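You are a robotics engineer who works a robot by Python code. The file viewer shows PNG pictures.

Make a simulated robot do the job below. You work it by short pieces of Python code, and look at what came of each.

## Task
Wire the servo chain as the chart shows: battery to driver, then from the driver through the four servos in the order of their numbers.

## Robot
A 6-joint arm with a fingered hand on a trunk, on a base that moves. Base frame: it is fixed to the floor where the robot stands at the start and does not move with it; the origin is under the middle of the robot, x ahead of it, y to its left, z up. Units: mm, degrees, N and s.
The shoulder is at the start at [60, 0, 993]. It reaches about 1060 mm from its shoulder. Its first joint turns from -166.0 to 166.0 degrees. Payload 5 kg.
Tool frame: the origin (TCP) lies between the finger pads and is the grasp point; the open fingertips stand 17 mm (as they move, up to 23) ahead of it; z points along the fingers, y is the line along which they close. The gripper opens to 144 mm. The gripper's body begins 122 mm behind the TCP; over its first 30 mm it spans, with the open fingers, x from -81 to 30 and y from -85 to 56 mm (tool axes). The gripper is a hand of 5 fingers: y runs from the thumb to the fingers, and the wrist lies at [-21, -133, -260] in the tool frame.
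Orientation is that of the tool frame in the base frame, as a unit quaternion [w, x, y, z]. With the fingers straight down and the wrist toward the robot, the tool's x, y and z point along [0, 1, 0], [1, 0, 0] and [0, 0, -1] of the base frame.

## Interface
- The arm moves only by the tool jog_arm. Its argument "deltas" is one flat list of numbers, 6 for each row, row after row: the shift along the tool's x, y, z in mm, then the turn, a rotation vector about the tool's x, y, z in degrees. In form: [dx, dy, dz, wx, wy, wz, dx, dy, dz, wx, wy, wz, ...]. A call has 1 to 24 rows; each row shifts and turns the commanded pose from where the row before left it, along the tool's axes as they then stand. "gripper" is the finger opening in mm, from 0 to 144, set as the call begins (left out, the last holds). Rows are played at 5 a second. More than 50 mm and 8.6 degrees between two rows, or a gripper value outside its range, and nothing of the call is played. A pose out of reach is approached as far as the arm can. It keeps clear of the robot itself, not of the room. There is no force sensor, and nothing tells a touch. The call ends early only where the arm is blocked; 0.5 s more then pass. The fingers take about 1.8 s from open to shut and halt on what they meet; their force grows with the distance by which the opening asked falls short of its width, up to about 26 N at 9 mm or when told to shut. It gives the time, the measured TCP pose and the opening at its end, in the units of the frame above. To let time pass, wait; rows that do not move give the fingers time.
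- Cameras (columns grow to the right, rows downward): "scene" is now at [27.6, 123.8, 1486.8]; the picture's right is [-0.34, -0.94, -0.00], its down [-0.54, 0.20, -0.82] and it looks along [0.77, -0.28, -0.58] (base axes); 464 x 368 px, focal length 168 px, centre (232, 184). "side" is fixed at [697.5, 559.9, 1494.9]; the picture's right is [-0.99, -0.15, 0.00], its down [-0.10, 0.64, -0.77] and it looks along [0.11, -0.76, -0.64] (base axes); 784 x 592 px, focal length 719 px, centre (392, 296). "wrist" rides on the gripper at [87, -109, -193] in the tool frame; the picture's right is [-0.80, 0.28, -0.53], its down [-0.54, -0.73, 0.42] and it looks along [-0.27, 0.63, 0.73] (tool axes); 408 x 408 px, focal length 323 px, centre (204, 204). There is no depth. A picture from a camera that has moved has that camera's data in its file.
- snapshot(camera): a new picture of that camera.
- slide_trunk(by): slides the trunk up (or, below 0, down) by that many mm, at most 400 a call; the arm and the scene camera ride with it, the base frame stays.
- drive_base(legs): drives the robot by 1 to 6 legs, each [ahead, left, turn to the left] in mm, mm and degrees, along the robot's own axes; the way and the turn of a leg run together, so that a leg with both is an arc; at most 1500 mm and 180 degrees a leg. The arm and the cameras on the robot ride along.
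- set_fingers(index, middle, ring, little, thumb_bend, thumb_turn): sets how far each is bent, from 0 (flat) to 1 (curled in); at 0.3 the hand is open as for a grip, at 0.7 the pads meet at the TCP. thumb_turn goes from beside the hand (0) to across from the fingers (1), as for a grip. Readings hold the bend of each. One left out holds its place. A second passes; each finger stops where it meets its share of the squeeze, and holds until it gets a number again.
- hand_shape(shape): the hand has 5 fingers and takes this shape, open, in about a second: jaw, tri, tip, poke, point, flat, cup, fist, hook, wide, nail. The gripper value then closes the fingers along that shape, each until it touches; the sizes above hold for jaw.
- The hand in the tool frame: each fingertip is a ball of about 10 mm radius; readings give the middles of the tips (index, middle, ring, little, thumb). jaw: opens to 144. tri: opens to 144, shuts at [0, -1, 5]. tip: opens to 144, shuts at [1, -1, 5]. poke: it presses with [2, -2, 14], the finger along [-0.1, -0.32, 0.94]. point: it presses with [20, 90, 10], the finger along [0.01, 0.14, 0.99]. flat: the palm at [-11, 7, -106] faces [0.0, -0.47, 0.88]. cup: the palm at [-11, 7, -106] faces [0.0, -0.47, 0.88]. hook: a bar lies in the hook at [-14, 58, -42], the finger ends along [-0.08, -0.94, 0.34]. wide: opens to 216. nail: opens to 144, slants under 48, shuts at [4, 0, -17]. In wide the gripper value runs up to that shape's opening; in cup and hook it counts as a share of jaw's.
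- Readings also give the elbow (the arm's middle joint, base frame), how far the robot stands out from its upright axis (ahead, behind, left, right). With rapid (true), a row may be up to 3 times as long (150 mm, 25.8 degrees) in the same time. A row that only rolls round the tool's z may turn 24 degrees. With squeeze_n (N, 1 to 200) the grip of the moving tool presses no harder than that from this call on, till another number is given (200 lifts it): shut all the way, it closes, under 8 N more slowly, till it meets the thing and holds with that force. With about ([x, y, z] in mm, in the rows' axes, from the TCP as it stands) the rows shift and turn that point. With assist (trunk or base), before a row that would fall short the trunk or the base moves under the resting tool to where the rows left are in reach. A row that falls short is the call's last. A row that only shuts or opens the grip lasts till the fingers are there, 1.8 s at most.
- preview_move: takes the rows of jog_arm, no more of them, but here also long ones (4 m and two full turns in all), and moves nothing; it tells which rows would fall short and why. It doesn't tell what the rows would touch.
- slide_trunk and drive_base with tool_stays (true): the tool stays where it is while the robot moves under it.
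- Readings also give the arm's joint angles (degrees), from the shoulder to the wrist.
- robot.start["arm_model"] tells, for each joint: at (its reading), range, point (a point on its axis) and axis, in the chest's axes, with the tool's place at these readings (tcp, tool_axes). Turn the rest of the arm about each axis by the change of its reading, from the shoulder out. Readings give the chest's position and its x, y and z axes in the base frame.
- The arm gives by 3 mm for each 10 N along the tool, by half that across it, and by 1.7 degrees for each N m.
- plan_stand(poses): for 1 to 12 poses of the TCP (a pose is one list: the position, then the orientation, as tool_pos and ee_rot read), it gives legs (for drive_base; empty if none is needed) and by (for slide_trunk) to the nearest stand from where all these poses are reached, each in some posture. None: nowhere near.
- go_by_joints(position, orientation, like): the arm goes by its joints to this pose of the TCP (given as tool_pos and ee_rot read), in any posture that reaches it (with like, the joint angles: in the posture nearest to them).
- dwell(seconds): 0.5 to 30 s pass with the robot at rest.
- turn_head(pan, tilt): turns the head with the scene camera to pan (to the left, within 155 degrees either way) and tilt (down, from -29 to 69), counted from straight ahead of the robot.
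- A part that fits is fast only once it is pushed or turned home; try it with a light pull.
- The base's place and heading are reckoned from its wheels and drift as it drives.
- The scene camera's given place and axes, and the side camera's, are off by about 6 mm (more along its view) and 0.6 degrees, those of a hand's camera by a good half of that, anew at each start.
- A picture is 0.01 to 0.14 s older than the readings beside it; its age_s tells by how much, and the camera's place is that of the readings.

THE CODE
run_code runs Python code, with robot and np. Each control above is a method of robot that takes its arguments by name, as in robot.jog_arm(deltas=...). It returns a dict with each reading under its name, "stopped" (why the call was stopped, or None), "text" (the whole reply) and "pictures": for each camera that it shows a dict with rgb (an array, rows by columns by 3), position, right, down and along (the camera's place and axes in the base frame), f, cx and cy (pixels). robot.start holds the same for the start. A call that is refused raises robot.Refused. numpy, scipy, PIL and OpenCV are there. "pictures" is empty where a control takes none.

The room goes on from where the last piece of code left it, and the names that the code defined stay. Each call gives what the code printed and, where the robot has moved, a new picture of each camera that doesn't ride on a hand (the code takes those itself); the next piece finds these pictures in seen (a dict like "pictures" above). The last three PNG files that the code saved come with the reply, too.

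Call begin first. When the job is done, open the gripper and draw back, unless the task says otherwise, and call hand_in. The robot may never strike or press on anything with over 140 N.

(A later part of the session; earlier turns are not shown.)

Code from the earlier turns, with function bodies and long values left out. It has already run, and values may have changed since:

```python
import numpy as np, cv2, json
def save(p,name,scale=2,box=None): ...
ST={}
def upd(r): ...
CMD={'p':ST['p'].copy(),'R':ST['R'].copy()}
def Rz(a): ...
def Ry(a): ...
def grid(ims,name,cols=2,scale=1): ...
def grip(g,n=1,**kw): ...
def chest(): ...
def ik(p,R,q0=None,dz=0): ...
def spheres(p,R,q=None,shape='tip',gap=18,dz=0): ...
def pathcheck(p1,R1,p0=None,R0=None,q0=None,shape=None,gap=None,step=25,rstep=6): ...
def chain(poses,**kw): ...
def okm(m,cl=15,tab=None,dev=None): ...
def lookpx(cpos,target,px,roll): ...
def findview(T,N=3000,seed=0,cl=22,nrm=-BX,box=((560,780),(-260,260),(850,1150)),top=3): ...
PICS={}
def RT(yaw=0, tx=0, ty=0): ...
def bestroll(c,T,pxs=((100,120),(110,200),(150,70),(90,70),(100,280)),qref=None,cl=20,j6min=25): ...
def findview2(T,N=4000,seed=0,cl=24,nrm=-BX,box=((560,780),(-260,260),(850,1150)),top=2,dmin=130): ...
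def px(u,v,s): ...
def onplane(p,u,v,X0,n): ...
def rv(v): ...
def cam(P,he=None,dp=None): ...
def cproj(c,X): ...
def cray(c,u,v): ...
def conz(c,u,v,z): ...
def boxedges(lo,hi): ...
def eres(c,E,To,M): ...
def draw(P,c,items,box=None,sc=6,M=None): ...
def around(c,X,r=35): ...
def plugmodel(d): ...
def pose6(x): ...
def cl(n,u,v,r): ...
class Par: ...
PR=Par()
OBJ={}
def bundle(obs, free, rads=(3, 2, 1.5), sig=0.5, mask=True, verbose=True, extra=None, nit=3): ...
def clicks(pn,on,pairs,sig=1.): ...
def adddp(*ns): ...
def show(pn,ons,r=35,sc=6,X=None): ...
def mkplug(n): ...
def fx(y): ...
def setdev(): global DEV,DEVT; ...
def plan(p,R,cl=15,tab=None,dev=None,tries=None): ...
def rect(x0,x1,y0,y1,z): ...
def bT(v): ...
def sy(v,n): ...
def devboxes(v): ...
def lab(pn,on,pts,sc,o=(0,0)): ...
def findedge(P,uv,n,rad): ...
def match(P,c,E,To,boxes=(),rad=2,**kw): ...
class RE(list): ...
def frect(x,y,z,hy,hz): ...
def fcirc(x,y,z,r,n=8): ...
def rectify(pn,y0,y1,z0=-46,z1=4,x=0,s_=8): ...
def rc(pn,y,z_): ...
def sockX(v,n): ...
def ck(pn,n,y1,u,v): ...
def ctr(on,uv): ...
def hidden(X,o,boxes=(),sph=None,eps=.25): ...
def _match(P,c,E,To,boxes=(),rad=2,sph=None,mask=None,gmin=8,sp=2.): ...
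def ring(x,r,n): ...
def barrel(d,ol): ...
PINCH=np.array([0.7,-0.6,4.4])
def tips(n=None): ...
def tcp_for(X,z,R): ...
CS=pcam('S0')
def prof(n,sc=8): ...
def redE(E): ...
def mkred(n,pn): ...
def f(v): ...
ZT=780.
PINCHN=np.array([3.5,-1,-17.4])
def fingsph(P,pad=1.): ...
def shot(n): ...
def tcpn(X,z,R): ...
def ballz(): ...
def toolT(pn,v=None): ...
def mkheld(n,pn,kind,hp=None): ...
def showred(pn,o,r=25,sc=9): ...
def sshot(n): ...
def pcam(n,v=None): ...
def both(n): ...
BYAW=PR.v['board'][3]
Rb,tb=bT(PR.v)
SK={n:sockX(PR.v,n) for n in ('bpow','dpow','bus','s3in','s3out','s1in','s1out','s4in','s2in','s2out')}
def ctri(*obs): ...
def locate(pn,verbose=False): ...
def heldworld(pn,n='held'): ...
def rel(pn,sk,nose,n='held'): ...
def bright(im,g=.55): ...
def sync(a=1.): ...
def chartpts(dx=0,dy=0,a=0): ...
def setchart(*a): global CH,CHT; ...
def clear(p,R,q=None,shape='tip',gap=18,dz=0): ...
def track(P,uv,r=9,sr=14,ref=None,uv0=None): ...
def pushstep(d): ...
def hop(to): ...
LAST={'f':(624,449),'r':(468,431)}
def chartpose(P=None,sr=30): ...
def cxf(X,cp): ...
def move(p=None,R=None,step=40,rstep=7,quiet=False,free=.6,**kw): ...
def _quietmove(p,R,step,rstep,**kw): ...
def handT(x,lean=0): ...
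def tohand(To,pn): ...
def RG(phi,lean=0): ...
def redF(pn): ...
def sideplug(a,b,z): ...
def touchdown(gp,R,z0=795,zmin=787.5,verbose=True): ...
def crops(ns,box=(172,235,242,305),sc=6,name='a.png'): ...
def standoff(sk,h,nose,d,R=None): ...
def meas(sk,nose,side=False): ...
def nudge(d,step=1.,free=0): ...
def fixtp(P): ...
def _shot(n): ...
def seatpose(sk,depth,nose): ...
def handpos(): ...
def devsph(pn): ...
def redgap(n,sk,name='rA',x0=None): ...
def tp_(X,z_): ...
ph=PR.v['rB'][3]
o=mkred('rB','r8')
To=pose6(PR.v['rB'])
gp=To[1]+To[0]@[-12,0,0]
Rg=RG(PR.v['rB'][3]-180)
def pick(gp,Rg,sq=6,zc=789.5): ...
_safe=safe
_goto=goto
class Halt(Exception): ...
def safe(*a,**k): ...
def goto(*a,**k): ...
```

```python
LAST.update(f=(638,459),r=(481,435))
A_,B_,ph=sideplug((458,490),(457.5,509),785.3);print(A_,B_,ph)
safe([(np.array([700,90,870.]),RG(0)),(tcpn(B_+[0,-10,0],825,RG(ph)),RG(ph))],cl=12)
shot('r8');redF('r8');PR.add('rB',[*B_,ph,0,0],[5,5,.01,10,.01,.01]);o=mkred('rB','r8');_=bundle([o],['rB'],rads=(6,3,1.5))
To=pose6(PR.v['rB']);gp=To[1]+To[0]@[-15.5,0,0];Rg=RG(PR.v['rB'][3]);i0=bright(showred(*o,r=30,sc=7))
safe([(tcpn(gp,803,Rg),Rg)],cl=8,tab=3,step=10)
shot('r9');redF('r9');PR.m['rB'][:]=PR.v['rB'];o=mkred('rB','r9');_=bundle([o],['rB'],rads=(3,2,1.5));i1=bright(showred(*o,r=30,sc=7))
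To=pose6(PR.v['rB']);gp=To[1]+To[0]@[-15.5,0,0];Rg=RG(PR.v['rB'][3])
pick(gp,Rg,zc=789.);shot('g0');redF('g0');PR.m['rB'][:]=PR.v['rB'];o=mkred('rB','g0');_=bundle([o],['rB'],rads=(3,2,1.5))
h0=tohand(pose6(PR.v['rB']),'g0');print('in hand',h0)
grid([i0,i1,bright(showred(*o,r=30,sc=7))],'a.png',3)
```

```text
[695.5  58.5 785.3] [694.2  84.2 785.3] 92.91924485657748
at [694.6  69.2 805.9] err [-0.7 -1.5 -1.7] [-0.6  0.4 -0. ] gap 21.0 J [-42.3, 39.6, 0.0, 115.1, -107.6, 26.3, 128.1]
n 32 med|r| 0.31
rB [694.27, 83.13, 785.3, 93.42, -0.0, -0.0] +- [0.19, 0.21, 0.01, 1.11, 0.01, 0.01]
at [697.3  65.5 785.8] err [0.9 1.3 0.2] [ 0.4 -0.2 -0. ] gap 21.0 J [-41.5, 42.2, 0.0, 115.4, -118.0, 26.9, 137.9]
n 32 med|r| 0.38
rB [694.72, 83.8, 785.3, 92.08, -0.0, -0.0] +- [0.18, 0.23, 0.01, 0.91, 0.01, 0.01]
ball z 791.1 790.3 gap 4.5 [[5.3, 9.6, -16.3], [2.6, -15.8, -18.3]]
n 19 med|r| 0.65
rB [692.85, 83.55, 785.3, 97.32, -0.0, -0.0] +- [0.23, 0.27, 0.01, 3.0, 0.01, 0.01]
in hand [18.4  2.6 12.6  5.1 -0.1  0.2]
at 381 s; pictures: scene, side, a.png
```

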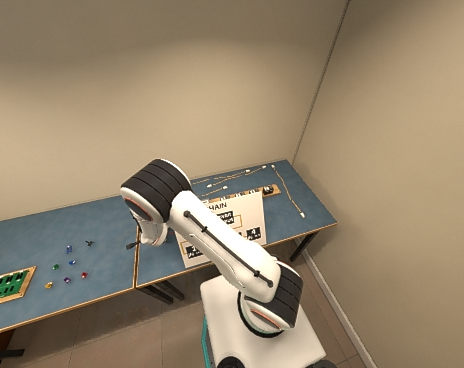

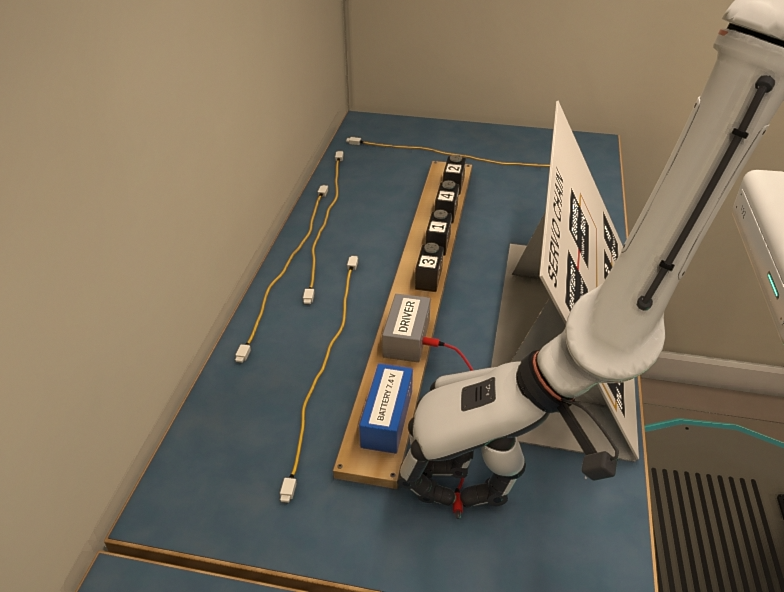

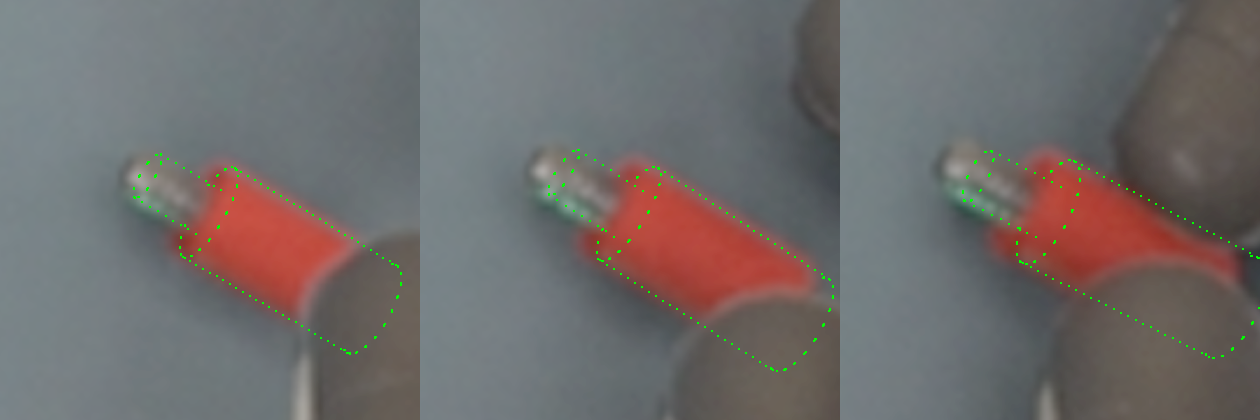

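```python
def arc(x,r,a):
    P=np.c_[np.full(len(a),x),r*np.cos(a),r*np.sin(a)];T_=np.c_[np.zeros(len(a)),-np.sin(a),np.cos(a)]*.1
    return list(zip(P-T_,P+T_))
_barrel=barrel
def barrel(d,ol):
    E,bx=_barrel(d,ol);L,D,l,dd=d;a0=np.arctan2(ol[2],ol[1]);sg=0 if ol[0]>-L/2 else np.pi
    aa=np.radians(np.linspace(-80,80,20))
    return E[:4]+arc(-L,D/2,a0+sg+aa)+arc(0,D/2,a0+sg+np.pi+aa)+E[44:],[bx[0],(0,l,dd/2+.7),bx[2]]
def redF(pn):
    P=PICS[pn];f=P['rgb'].astype(np.float32);r=np.clip((f[...,0]-f[...,1])/(f[...,0]+f[...,1]+10)-.08,0,.42)*500;P['F']=np.dstack([r,r*0,r*0]).astype(np.float32)
ims=[]
for pn in ('r9','g0'):
    redF(pn);PR.v['rB'][:]=PR.m['rB'][:]=[694,86,785.3,93,0,0];o=mkred('rB',pn);_=bundle([o],['rB'],rads=(4,3,2,1.5));ims.append(bright(showred(*o,r=30,sc=7)))
h0=tohand(pose6(PR.v['rB']),'g0');print('in hand',h0)
move(CMD['p']+[0,0,20],step=5,quiet=True,free=.5);shot('g1');redF('g1');print(ST['r']['finger_gap'])
PR.add('held',h0,[1,.3,2,2,8,.01]);o=mkheld('held','g1','red');_=bundle([o],['held'],rads=(3,2,1.5));ims.append(bright(showred(*o,r=30,sc=7)))
grid(ims,'a.png',3)
```

```text
n 44 med|r| 0.18
rB [694.17, 85.67, 785.3, 94.89, -0.0, -0.0] +- [0.17, 0.13, 0.01, 0.87, 0.01, 0.01]
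n 30 med|r| 0.14
rB [692.19, 86.05, 785.3, 95.97, 0.0, 0.0] +- [0.22, 0.11, 0.01, 2.02, 0.01, 0.01]
in hand [20.9  3.2 12.6  3.8 -0.1  0.2]
2.0
n 27 med|r| 0.13
held [20.72, 3.33, 9.8, 4.29, -0.55, 0.19] +- [0.27, 0.28, 0.59, 1.7, 3.47, 0.01]
at 382 s; pictures: scene, side, a.png
```

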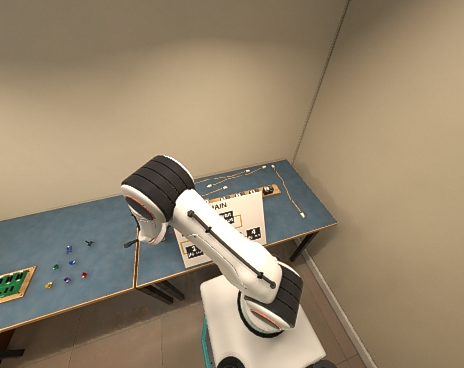

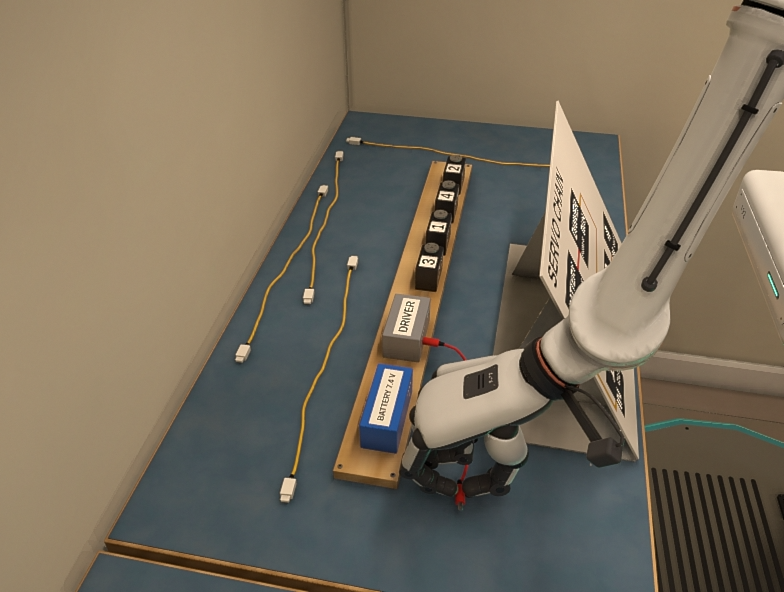

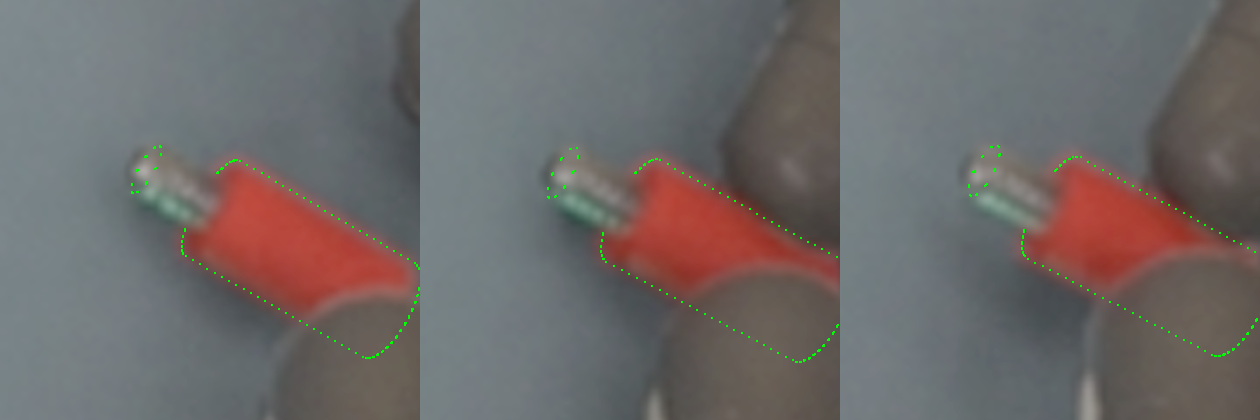

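```python
hh=PR.v['held'].copy();Ri=RG(BYAW-3)
ps=standoff('bpow',hh,8.5,14,Ri)
safe([(np.array([695,40,812.]),RG(60)),(np.array([700,-10,812.]),RG(25)),(ps+[-8,0,3],Ri),(ps,Ri)],cl=6,step=10,rstep=4)
upd(robot.dwell(seconds=1.5))
both('m5');locate('m5',True);redF('m5');redF('Sm5');devsph('m5')
PR.add('held',hh,[1,.6,1,3,8,.01]);o=mkheld('held','m5','red');_=bundle([o],['held'],rads=(3,2,1.5))
o2=mkheld('held','Sm5','red','m5');rel('m5','bpow',8.5);print(ST['r']['finger_gap'],tips().tolist())
grid([bright(showred(*o,r=30,sc=9)),bright(showred(*o2,r=30,sc=9))],'a.png',2);crops(['g1','m5'],name='b.png')
```

```text
at [722.7 -54.3 804. ] err [-0.3 -1.1 -3. ] [ 0.   0.1 -0.1] gap 1.9 J [-35.3, 54.2, 0.0, 84.8, -52.3, 82.9, 124.6]
m5 dp [1.77, 0.34, 0.72, 0.1, 0.08, -0.07] [0.11, 0.09, 0.24, 0.05, 0.17, 0.02]
n 28 med|r| 0.26
held [21.26, 3.3, 9.55, 5.0, 5.12, 0.19] +- [0.34, 0.43, 0.71, 2.21, 4.12, 0.01]
m5 tip rel socket (in,left,up) [-13.76, 1.54, -2.53] yaw,pitch,roll [1.8, 5.2, 0.5]
1.9 [[4.7, 10.3, -14.6], [3.1, -15.0, -18.2]]
at 391 s; pictures: scene, side, a.png, b.png
```

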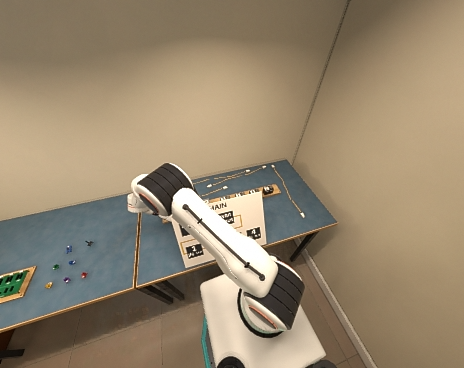

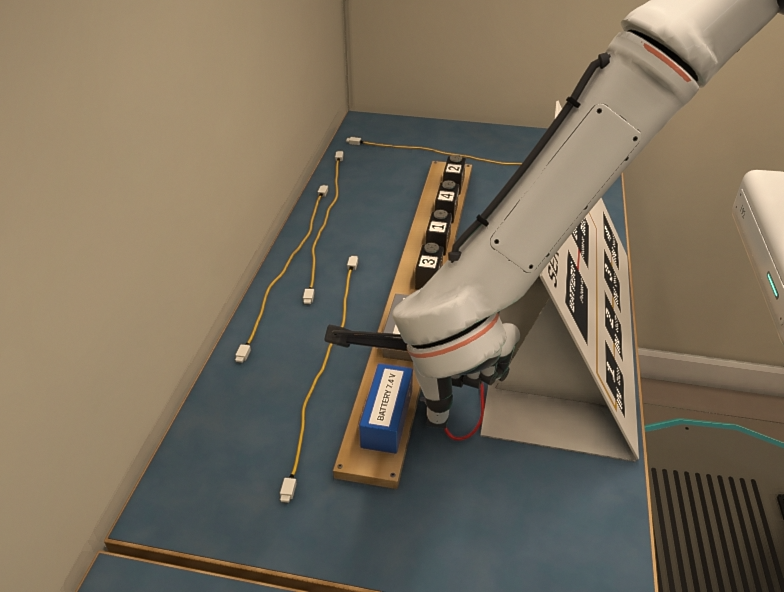

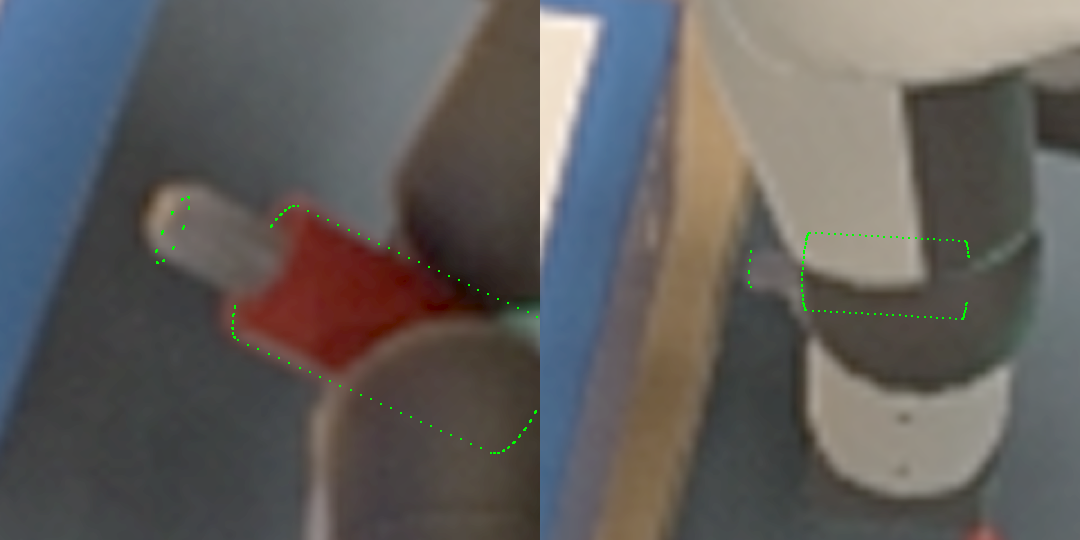

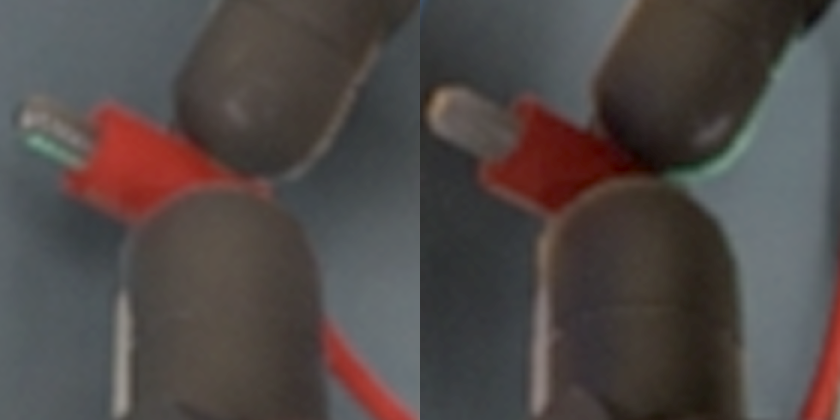

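```python
def unc(pn,X,r,sc,u,v):
    b=around(pcam(pn),X,r);return (b[0]+(u+.5)/sc,b[1]+(v+.5)/sc)
To=OBJ[o[1]][1](PR.v)[1]
uw=unc('m5',To[1],30,9,168,217);us=unc('Sm5',To[1],30,9,752-540,273)
X,e=ctri((pcam('m5'),*uw),(CS,*us));print('tip',Rb.T@(X-SK['bpow']),e)
ex=[clicks('m5',o[1],[((8.7,0,0),uw)],.25),clicks('Sm5',o2[1],[((8.7,0,0),us)],.3)]
_=bundle([o],['held'],rads=(1.5,),extra=ex);rel('m5','bpow',8.7)
def align(sk,nose,x,tol=.45,it=3,side=False):
    n,d=meas(sk,nose,side)
    for i in range(it):
        if abs(d[1])<tol and abs(d[2])<tol and abs(d[0]-x)<1.5: break
        g=1 if np.linalg.norm(d-[x,0,0])>2 else .8
        nudge([x-d[0],-g*d[1],-g*d[2]],3);n,d=meas(sk,nose,side)
    return n,d
n,d=align('bpow',8.7,-6);n,d=align('bpow',8.7,-2.5,side=True)
crops([n],(160,225,245,305),5)
```

```text
tip [-14.4  -0.2  -5.1] [0.4, 0.4]
n 32 med|r| 0.31
held [20.84, 2.41, 8.49, 3.23, 5.09, 0.19] +- [0.19, 0.31, 0.49, 1.16, 1.83, 0.01]
m5 tip rel socket (in,left,up) [-14.02, 0.42, -3.61] yaw,pitch,roll [0.0, 5.2, 0.5]
k19 tip rel socket (in,left,up) [-14.02, 0.42, -3.61] yaw,pitch,roll [0.0, 5.2, 0.5]
k20 tip rel socket (in,left,up) [-6.53, 0.25, 0.25] yaw,pitch,roll [0.0, 5.2, 0.5]
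k21 tip rel socket (in,left,up) [-6.53, 0.24, 0.24] yaw,pitch,roll [0.0, 5.2, 0.5]
k22 tip rel socket (in,left,up) [-1.92, -0.52, 0.14] yaw,pitch,roll [-0.0, 5.1, 0.5]
k23 tip rel socket (in,left,up) [-2.14, -0.17, 0.09] yaw,pitch,roll [0.0, 5.1, 0.5]
at 393 s; pictures: scene, side, a.png
```

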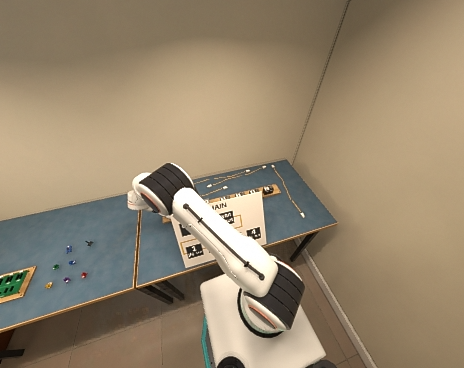

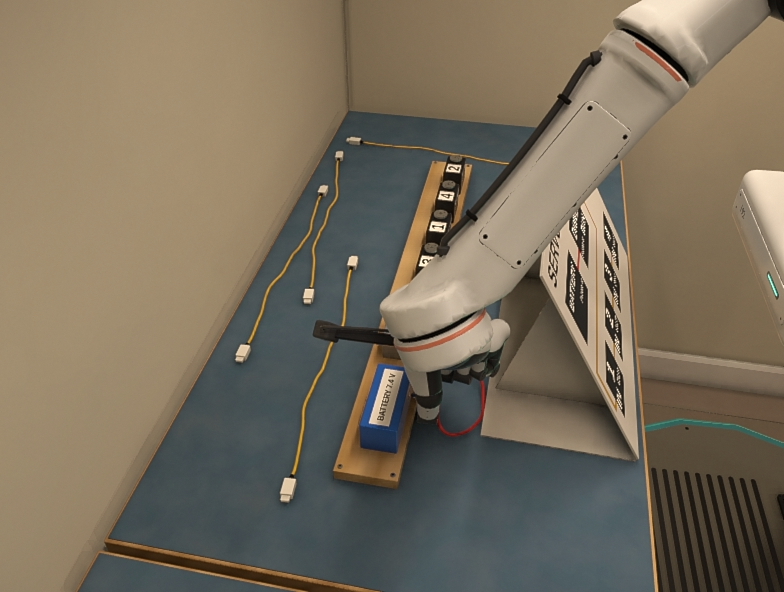

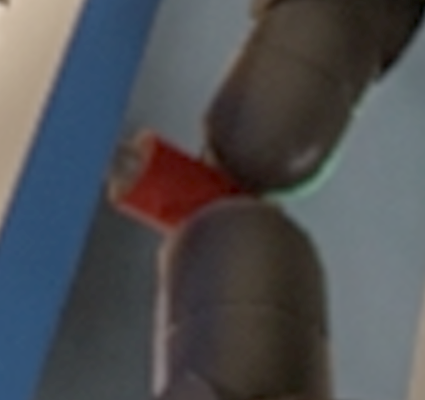

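```python
ns=[n];nudge([0,0,.4])
for i in range(4):
    nudge([1.7,0,0],1);n,d=meas('bpow',8.7,True);ns.append(n);print('   lag',Rb.T@(ST['p']-CMD['p']),ST['r']['finger_gap'])
crops(ns[1:],(160,225,245,305),5)
```

```text
k24 tip rel socket (in,left,up) [-1.37, 0.44, 0.04] yaw,pitch,roll [0.0, 5.2, 0.5]
   lag [-0.4  0.7  0.5] 1.9
k25 tip rel socket (in,left,up) [0.37, 0.19, 0.5] yaw,pitch,roll [0.0, 5.2, 0.5]
   lag [-1.5  1.2  0.5] 1.9
k26 tip rel socket (in,left,up) [1.37, -0.15, 0.4] yaw,pitch,roll [0.0, 5.2, 0.5]
   lag [-0.5 -0.8  0.8] 1.8
k27 tip rel socket (in,left,up) [2.44, 0.2, 0.44] yaw,pitch,roll [0.0, 5.1, 0.5]
   lag [-2.7 -0.2 -0.5] 1.8
at 396 s; pictures: scene, side, a.png
```

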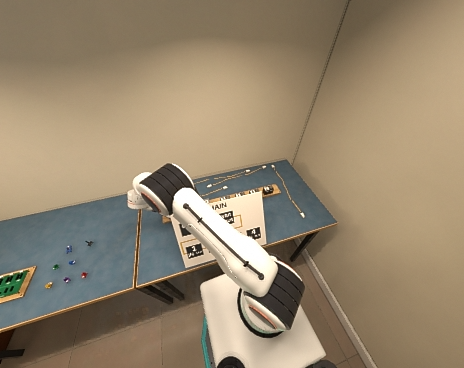

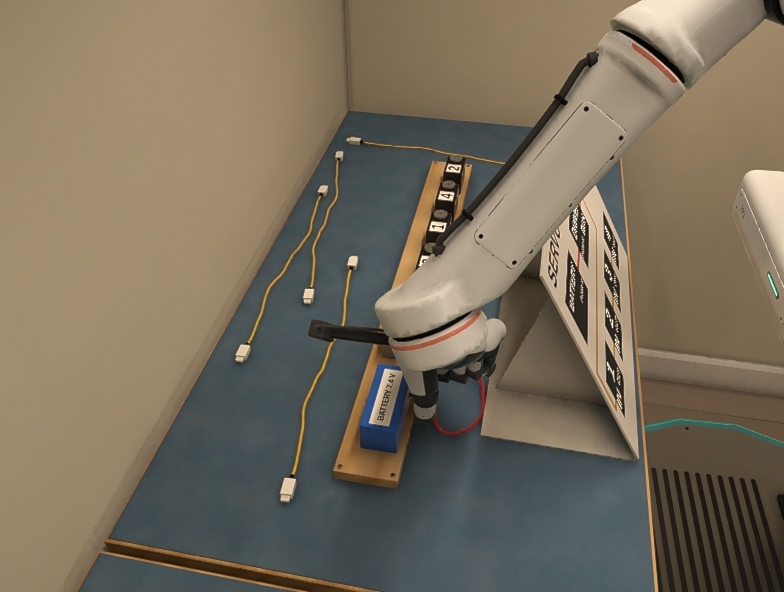

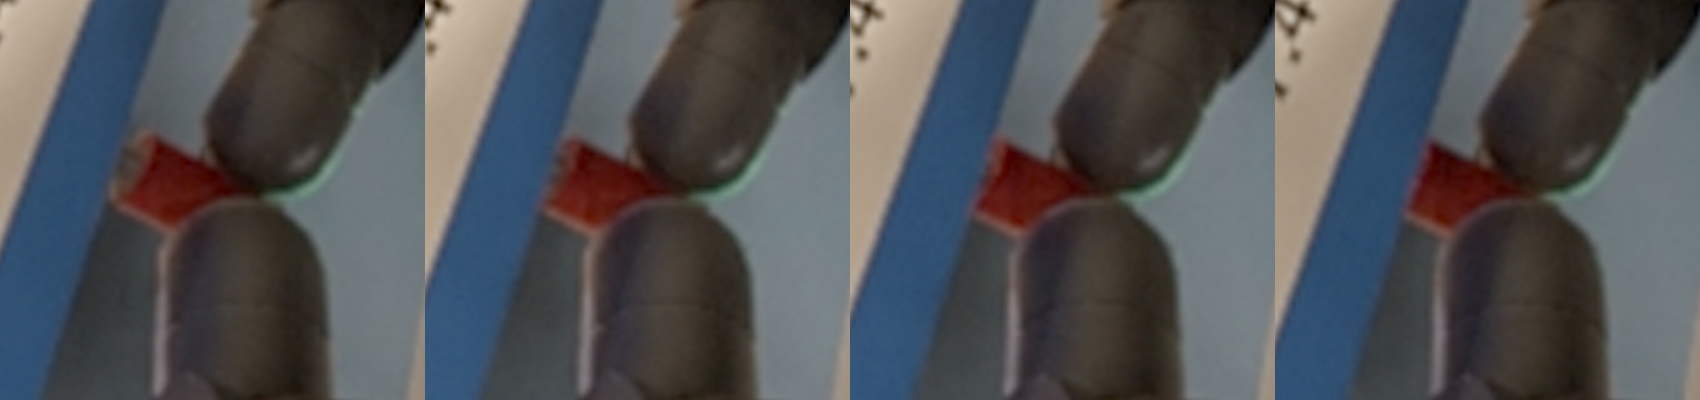

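```python
ns=[]
for i in range(4):
    nudge([1.5,0,0],1);n,d=meas('bpow',8.7,True);ns.append(n);print('   lag',Rb.T@(ST['p']-CMD['p']),ST['r']['finger_gap'])
crops(ns,(160,225,245,305),5)
```

```text
k28 tip rel socket (in,left,up) [4.02, 0.2, 0.72] yaw,pitch,roll [-0.0, 5.2, 0.5]
   lag [-2.3  0.4  0.3] 1.9
k29 tip rel socket (in,left,up) [4.83, -0.1, 0.74] yaw,pitch,roll [-0.0, 5.2, 0.5]
   lag [-3.   0.5  1.8] 1.9
k30 tip rel socket (in,left,up) [6.09, -0.69, 0.64] yaw,pitch,roll [0.0, 5.2, 0.5]
   lag [-2.1 -0.8 -0.2] 1.9
k31 tip rel socket (in,left,up) [7.1, -0.6, 0.51] yaw,pitch,roll [-0.0, 5.2, 0.4]
   lag [-3.7 -0.1 -0.1] 1.9
at 399 s; pictures: scene, side, a.png
```

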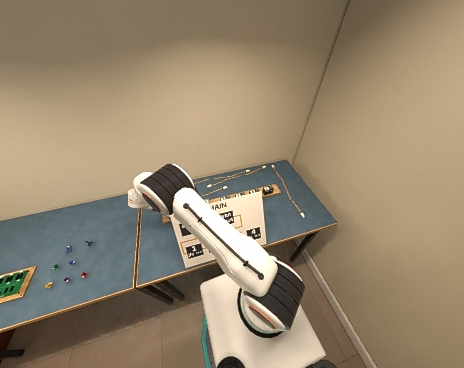

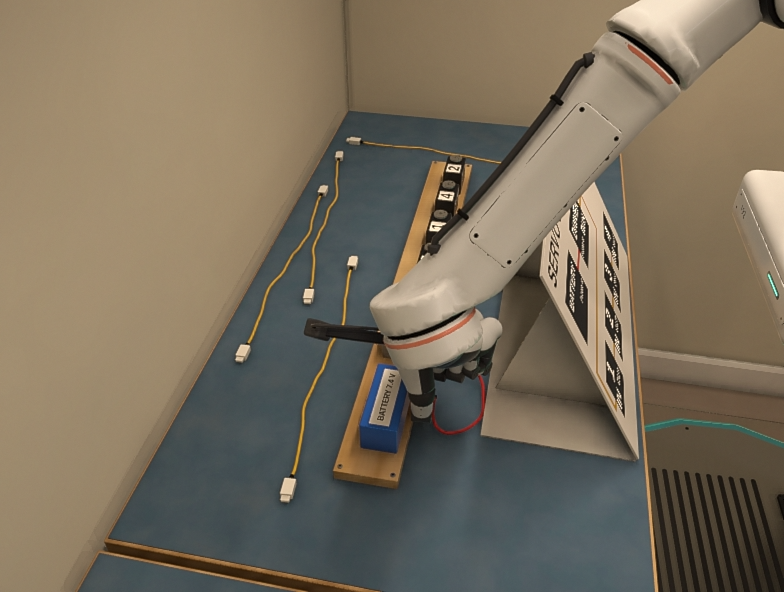

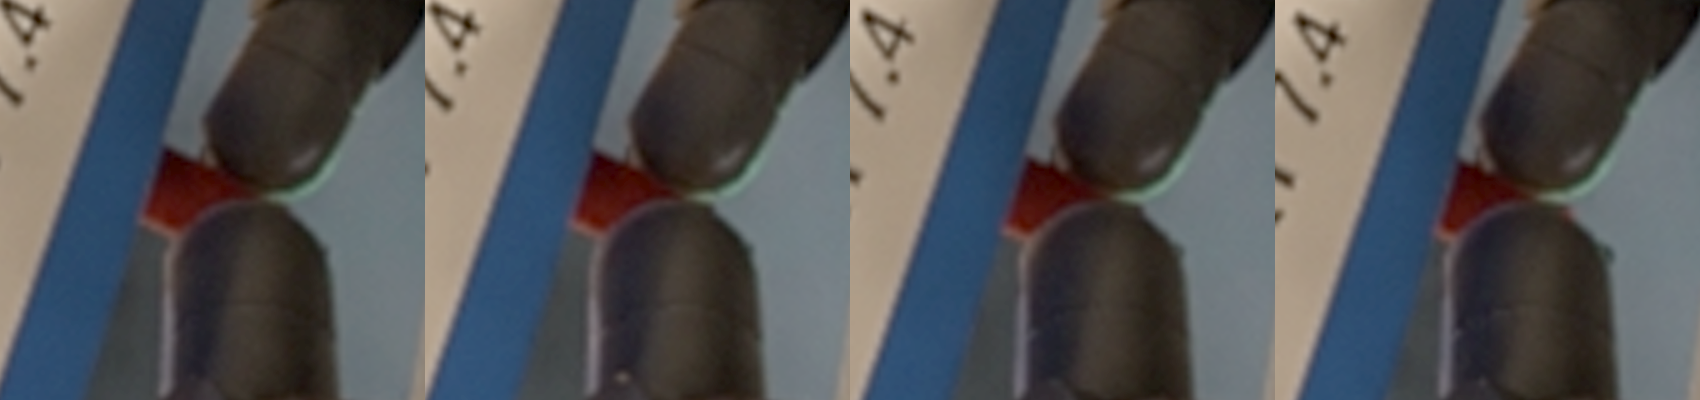

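```python
nudge([-2.5,0,0],1);grip(20,n=2);nudge([-12,0,14],6,free=.5)
both('v1');locate('v1');o=redgap('v1','bpow','rB',4);i0=bright(showred(*o,r=36,sc=6))
R_=RG(BYAW);To=pose6(PR.v['rB']);g=To[1]+To[0]@[-17,0,0];print(Rb.T@(g-SK['bpow']))
save(i0,'a.png',1)
```

```text
v1 shoulder [-4.13, 0.02, -0.06] yaw,pitch [2.8, -3.9]
[-21.1  -0.8  -1.2]
at 402 s; pictures: scene, side, a.png
```

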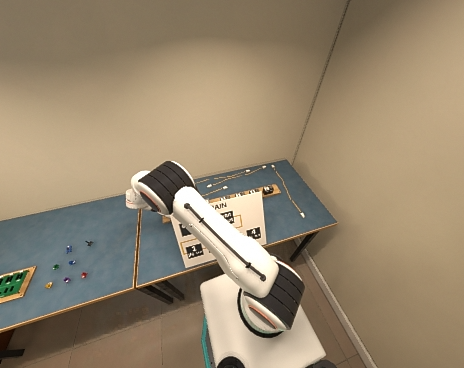

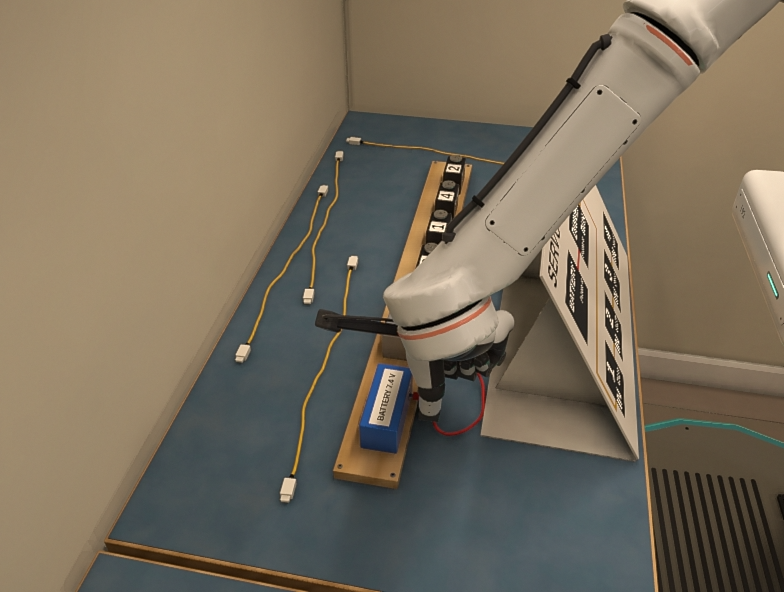

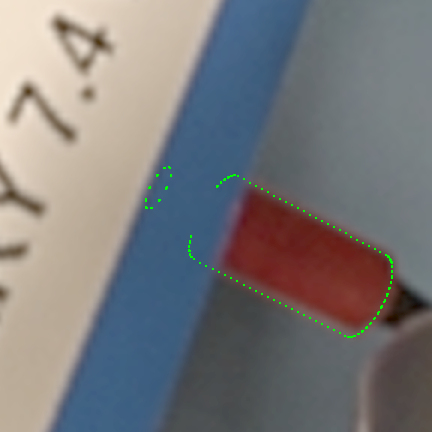

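```python
def pushhome(sk,g,sq=18,maxd=13,need=5.,dz=1.,R_=None,openg=21):
    R_=RG(BYAW) if R_ is None else R_
    move(g+[0,0,12]-R_@PINCHN,R_,step=8,quiet=True);move(g+[0,0,dz]-R_@PINCHN,R_,step=4,quiet=True)
    grip(0,n=3,squeeze_n=sq);print('gap',ST['r']['finger_gap'],tips().tolist())
    n0,h_0=handpos();c_0=Rb.T@CMD['p'];ns=[n0];prev=0;d=0
    while d<maxd:
        nudge([1.5,0,0],1);d+=1.5;n,h_=handpos();ns.append(n);x=(h_-h_0)[0];print('  cmd',d,'hand',np.round(h_-h_0,2),'gap',ST['r']['finger_gap'])
        if x>need and d-x>3.5: break
        prev=x
    return ns,d-x
g=SK['bpow']+Rb@[-21,-.4,-.5]
ns,lag=pushhome('bpow',g,dz=1.5,need=5.3)
crops([ns[0],ns[-3],ns[-2],ns[-1]],(160,225,245,305),5)
```

```text
gap 4.0 [[6.9, 10.3, -14.8], [3.6, -14.2, -17.7]]
  cmd 1.5 hand [ 0.2 -0.1  0.1] gap 4.0
  cmd 3.0 hand [ 1.  -0.5 -0.3] gap 4.0
  cmd 4.5 hand [ 1.4 -0.3 -0.7] gap 3.9
  cmd 6.0 hand [ 2.4 -0.5 -0.9] gap 3.9
  cmd 7.5 hand [ 4.2 -0.7 -0.8] gap 3.9
at [745.  -54.9 798.6] err [-5.7 -1.4 -1.6] [ 0.  -0.3 -0. ] gap 3.9 J [-34.4, 56.3, 0.0, 81.6, -54.3, 82.2, 122.0]

  cmd 9.0 hand [ 5.7 -0.5 -0.6] gap 3.9
at [745.4 -54.8 798.5] err [-6.8 -1.2 -1.7] [ 0.  -0.3 -0.1] gap 3.8 J [-34.3, 56.4, 0.0, 81.4, -54.3, 82.3, 121.9]

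  cmd 10.5 hand [ 6.3 -0.3 -0.6] gap 3.8
at 411 s; pictures: scene, side, a.png
```

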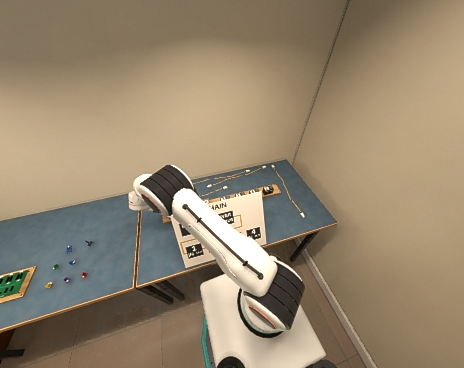

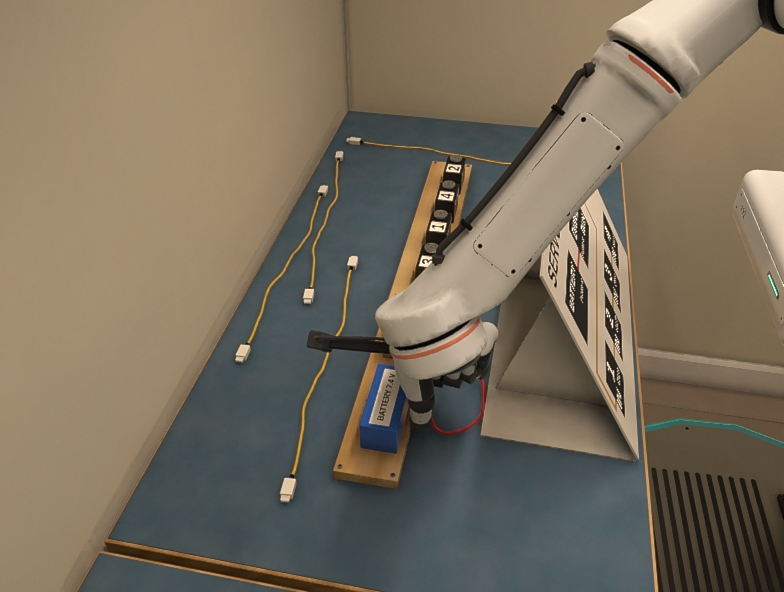

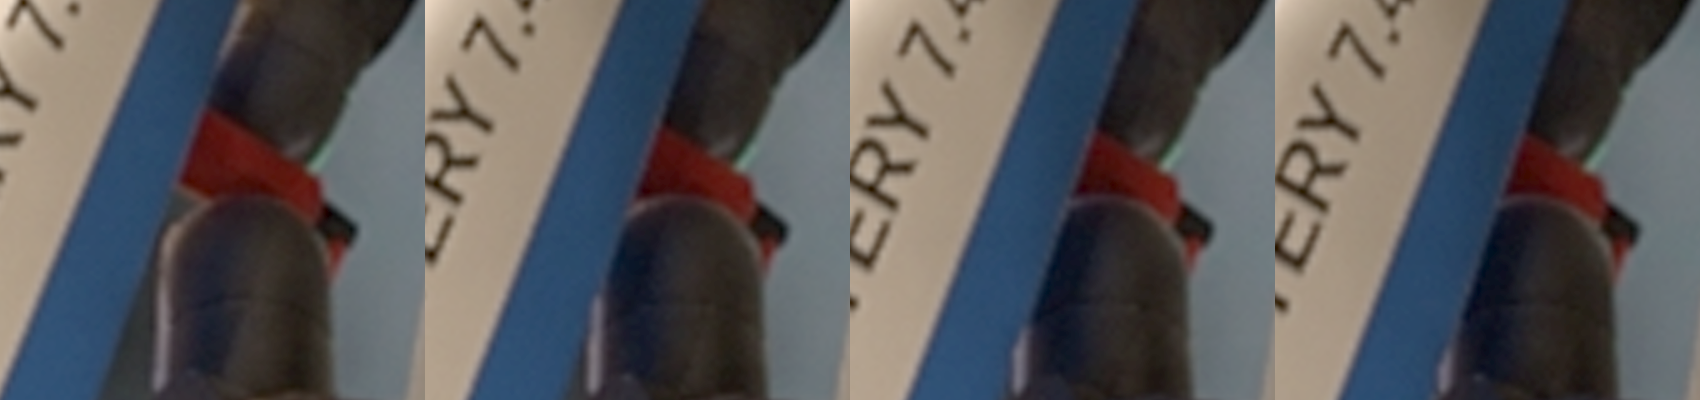

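```python
nudge([-4.5,0,0],1);grip(21,n=2);nudge([-6,0,6],4);nudge([-14,0,22],8,free=.6)
both('v2');locate('v2');o=redgap('v2','bpow','rB',.01)
redF('Sv2');o2=mkred('rB','Sv2');_=bundle([o,o2],['rB'],rads=(2,1.5));print('shoulder rel socket',Rb.T@(PR.v['rB'][:3]-SK['bpow']))
o3=redgap('v2','dpow','rA',.01)
grid([bright(showred(*o,r=36,sc=7)),bright(showred(*o2,r=28,sc=9))],'a.png',2)
nudge([10,0,100],30,free=.6)
```

```text
v2 shoulder [0.62, -0.04, -0.0] yaw,pitch [4.0, -3.2]
n 67 med|r| 0.20
rB [767.19, -53.34, 816.8, -0.44, -1.38, -0.0] +- [0.11, 0.24, 0.26, 1.07, 1.44, 0.01]
shoulder rel socket [ 0.8 -0.  -0. ]
    v2 shoulder [0.05, 0.02, -0.03] yaw,pitch [0.8, -3.5]
at 417 s; pictures: scene, side, a.png
```

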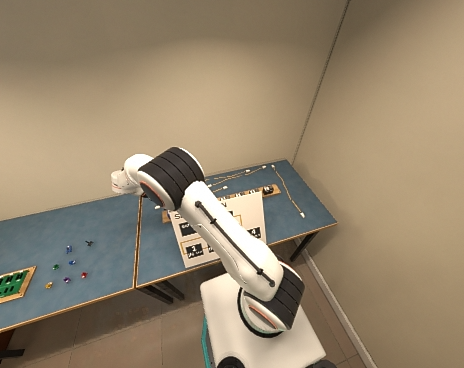

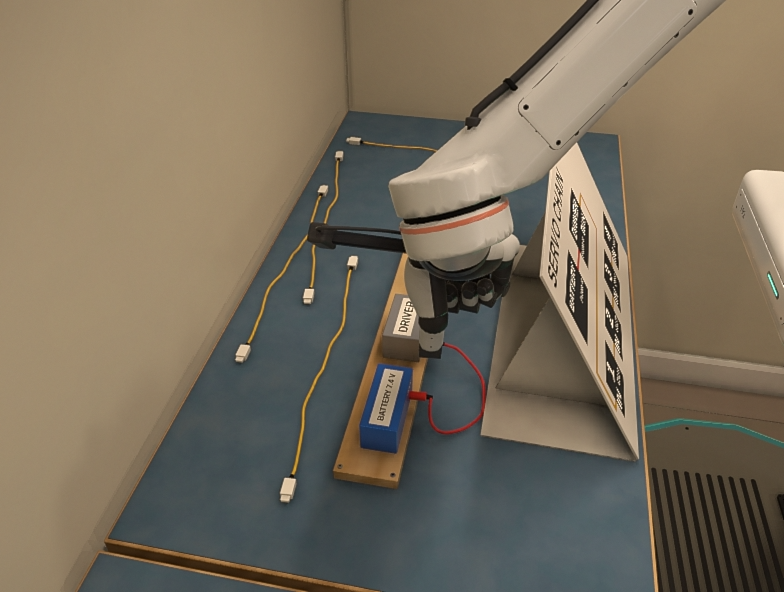

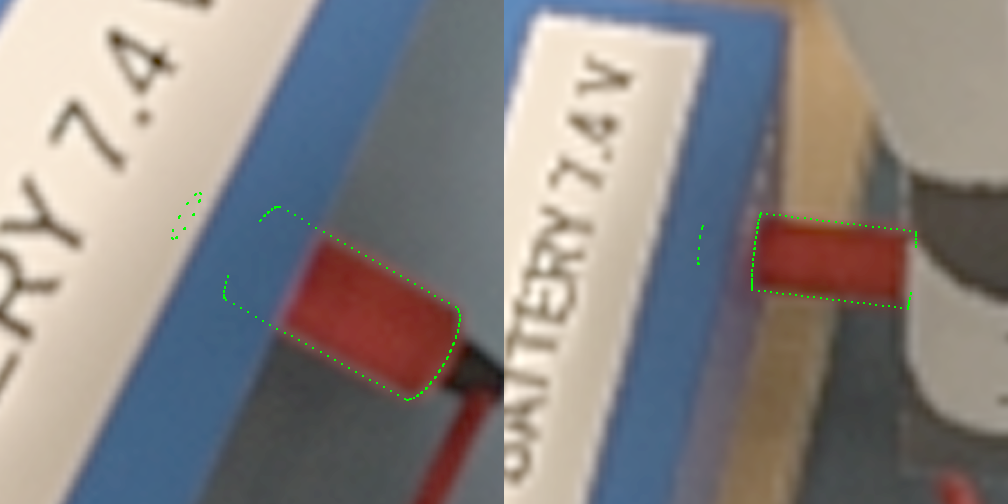

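```python
PR.v['plugd'][:]=[22,14.2,8.8,7,10.4,4];ZP=ZT+4.4
def sidefit(n,rear,nose,pn='S0',z=None,verbose=True):
    z=ZP if z is None else z
    a,b=conz(CS,*rear,z),conz(CS,*nose,z);ph=np.degrees(np.arctan2(*(b-a)[1::-1]));c=(a+b)/2+Rz(ph)[:,0]*7.5
    PR.add(n,[c[0],c[1],z,ph,0,0],[6,6,.01,15,.01,.01]);mkplug(n);bundle([(pn,n)],[n],rads=(3,2,1.5),verbose=False)
    if verbose: print(n,PR.v[n])
for n,a,b in [('y1A',(291,478),(285,502)),('y1B',(351,269),(354,255)),('y2A',(246,345),(238,363)),('y2B',(321,196),(325,184)),('y3A',(310,288),(306,304)),('y3B',(338,161),(340,151)),('y4A',(361,141),(346,140))]: sidefit(n,a,b)
def gpoint(n,g): To=pose6(PR.v[n]);return To[1]+To[0]@[-g,0,0]
def wfit(n,pn,rads=(5,3,2,1.5),verbose=True):
    PR.m[n][:]=PR.v[n];bundle([(pn,n)],[n],rads=rads,verbose=False)
    if verbose: print(' ',n,'@',pn,PR.v[n])
def tcpt(X,z,R): return np.array([X[0],X[1],z])-R@PINCH
upd(robot.hand_shape(shape='tip'));grip(26)
Rg=RG(PR.v['y1A'][3]);goto(tcpt(gpoint('y1A',26),822,Rg),Rg,cl=10)
shot('w1');wfit('y1A','w1');save(bright(show('w1',['y1A'],35,7),.8),'a.png',1)
```

```text
y1A [892.9  92.9 784.4  91.1  -0.   -0. ]
y1B [ 899.4 -368.6  784.4  -86.3   -0.     0. ]
y2A [1015.3 -121.3  784.4   87.6    0.    -0. ]
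y2B [ 996.1 -583.6  784.4  -89.7   -0.     0. ]
y3A [ 949.5 -257.4  784.4   98.7   -0.    -0. ]
y3B [ 993.2 -718.7  784.4  -82.1   -0.     0. ]
y4A [ 983.5 -777.2  784.4   -7.    -0.    -0. ]
at [895.4  64.9 826.1] err [ 1.4 -1.4 -0.3] [-0.2 -0.  -0.2] gap 27.0 J [-30.0, 53.9, 0.0, 81.5, -63.5, 23.4, 73.7]
  y1A @ w1 [891.9  93.  784.4  90.8  -0.   -0. ]
at 423 s; pictures: scene, side, a.png
```

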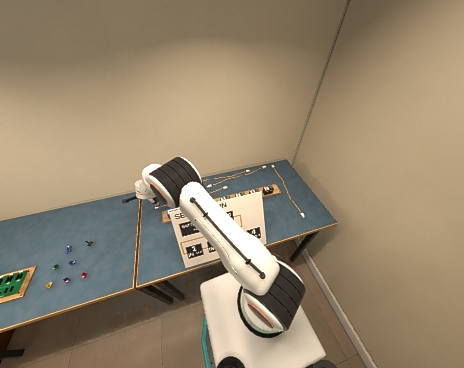

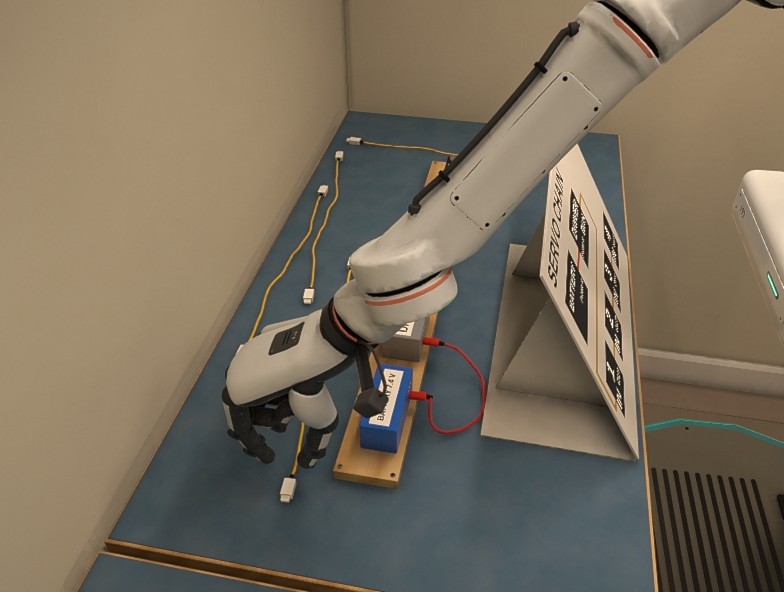

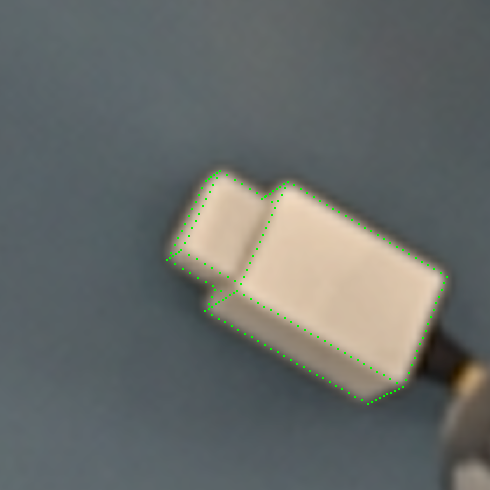

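```python
def ballz(): return (ST['p']+ST['R']@(PINCHN if ST['r']['shape']=='nail' else PINCH))[2]
def tcpx(X,z,R): return np.array([X[0],X[1],z])-R@(PINCHN if ST['r']['shape']=='nail' else PINCH)
def pick(gp,Rg,sq=6,zc=789.5):
    move(tcpx(gp,799,Rg),Rg,step=6,quiet=True,free=.5);move(tcpx(gp,797,Rg),Rg,quiet=True,free=.3)
    move(tcpx(gp,zc,Rg),Rg,step=2.5,quiet=True,free=0)
    b=ballz();r=grip(0,n=1,squeeze_n=sq);r=grip(0,n=4);print('ball z %.1f %.1f'%(b,ballz()),'gap',r['finger_gap'],tips().tolist())
def heldfit(pn,h,sig=[1,.3,2,3,8,4],rads=(3,2,1.5),name='held',side=False,verbose=True):
    PR.add(name,h,sig);o=mkheld(name,pn,'white');os_=[o]
    if side: os_.append(mkheld(name,'S'+pn,'white',pn))
    SD=bundle(os_,[name],rads=rads,verbose=False)
    if verbose: print('  held@',pn,np.round(PR.v[name],1).tolist(),'+-',np.round(SD[name],1).tolist(),'gap',PICS[pn]['gap'])
    return bright(show(pn,[o[1]],28,7),.8)
Rg=RG(PR.v['y1A'][3]);pick(gpoint('y1A',16.5),Rg,sq=5,zc=791)
shot('g0');wfit('y1A','g0',(3,2,1.5));h0=tohand(pose6(PR.v['y1A']),'g0');print('in hand',h0);ims=[bright(show('g0',['y1A'],28,7),.8)]
move(CMD['p']+[0,0,12],step=4,quiet=True,free=0);shot('g1');ims.append(heldfit('g1',h0))
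upd(robot.dwell(seconds=8));shot('g2');ims.append(heldfit('g2',h0))
grid(ims,'a.png',3)
```

```text
ball z 793.7 794.1 gap 6.4 [[1.4, 14.0, 6.3], [-0.7, -15.5, 3.3]]
  y1A @ g0 [893.9  93.4 784.4  91.6   0.   -0. ]
in hand [ 17.4  -1.1 -14.5   0.8   0.1   0. ]
  held@ g1 [18.1, -1.2, -14.5, 0.9, -1.7, 0.9] +- [0.4, 0.3, 1.0, 2.5, 2.5, 3.7] gap 4.2
  held@ g2 [16.7, -1.0, -17.1, -0.2, -0.6, 2.1] +- [0.3, 0.3, 0.9, 2.3, 3.6, 3.2] gap 0.2
at 438 s; pictures: scene, side, a.png
```

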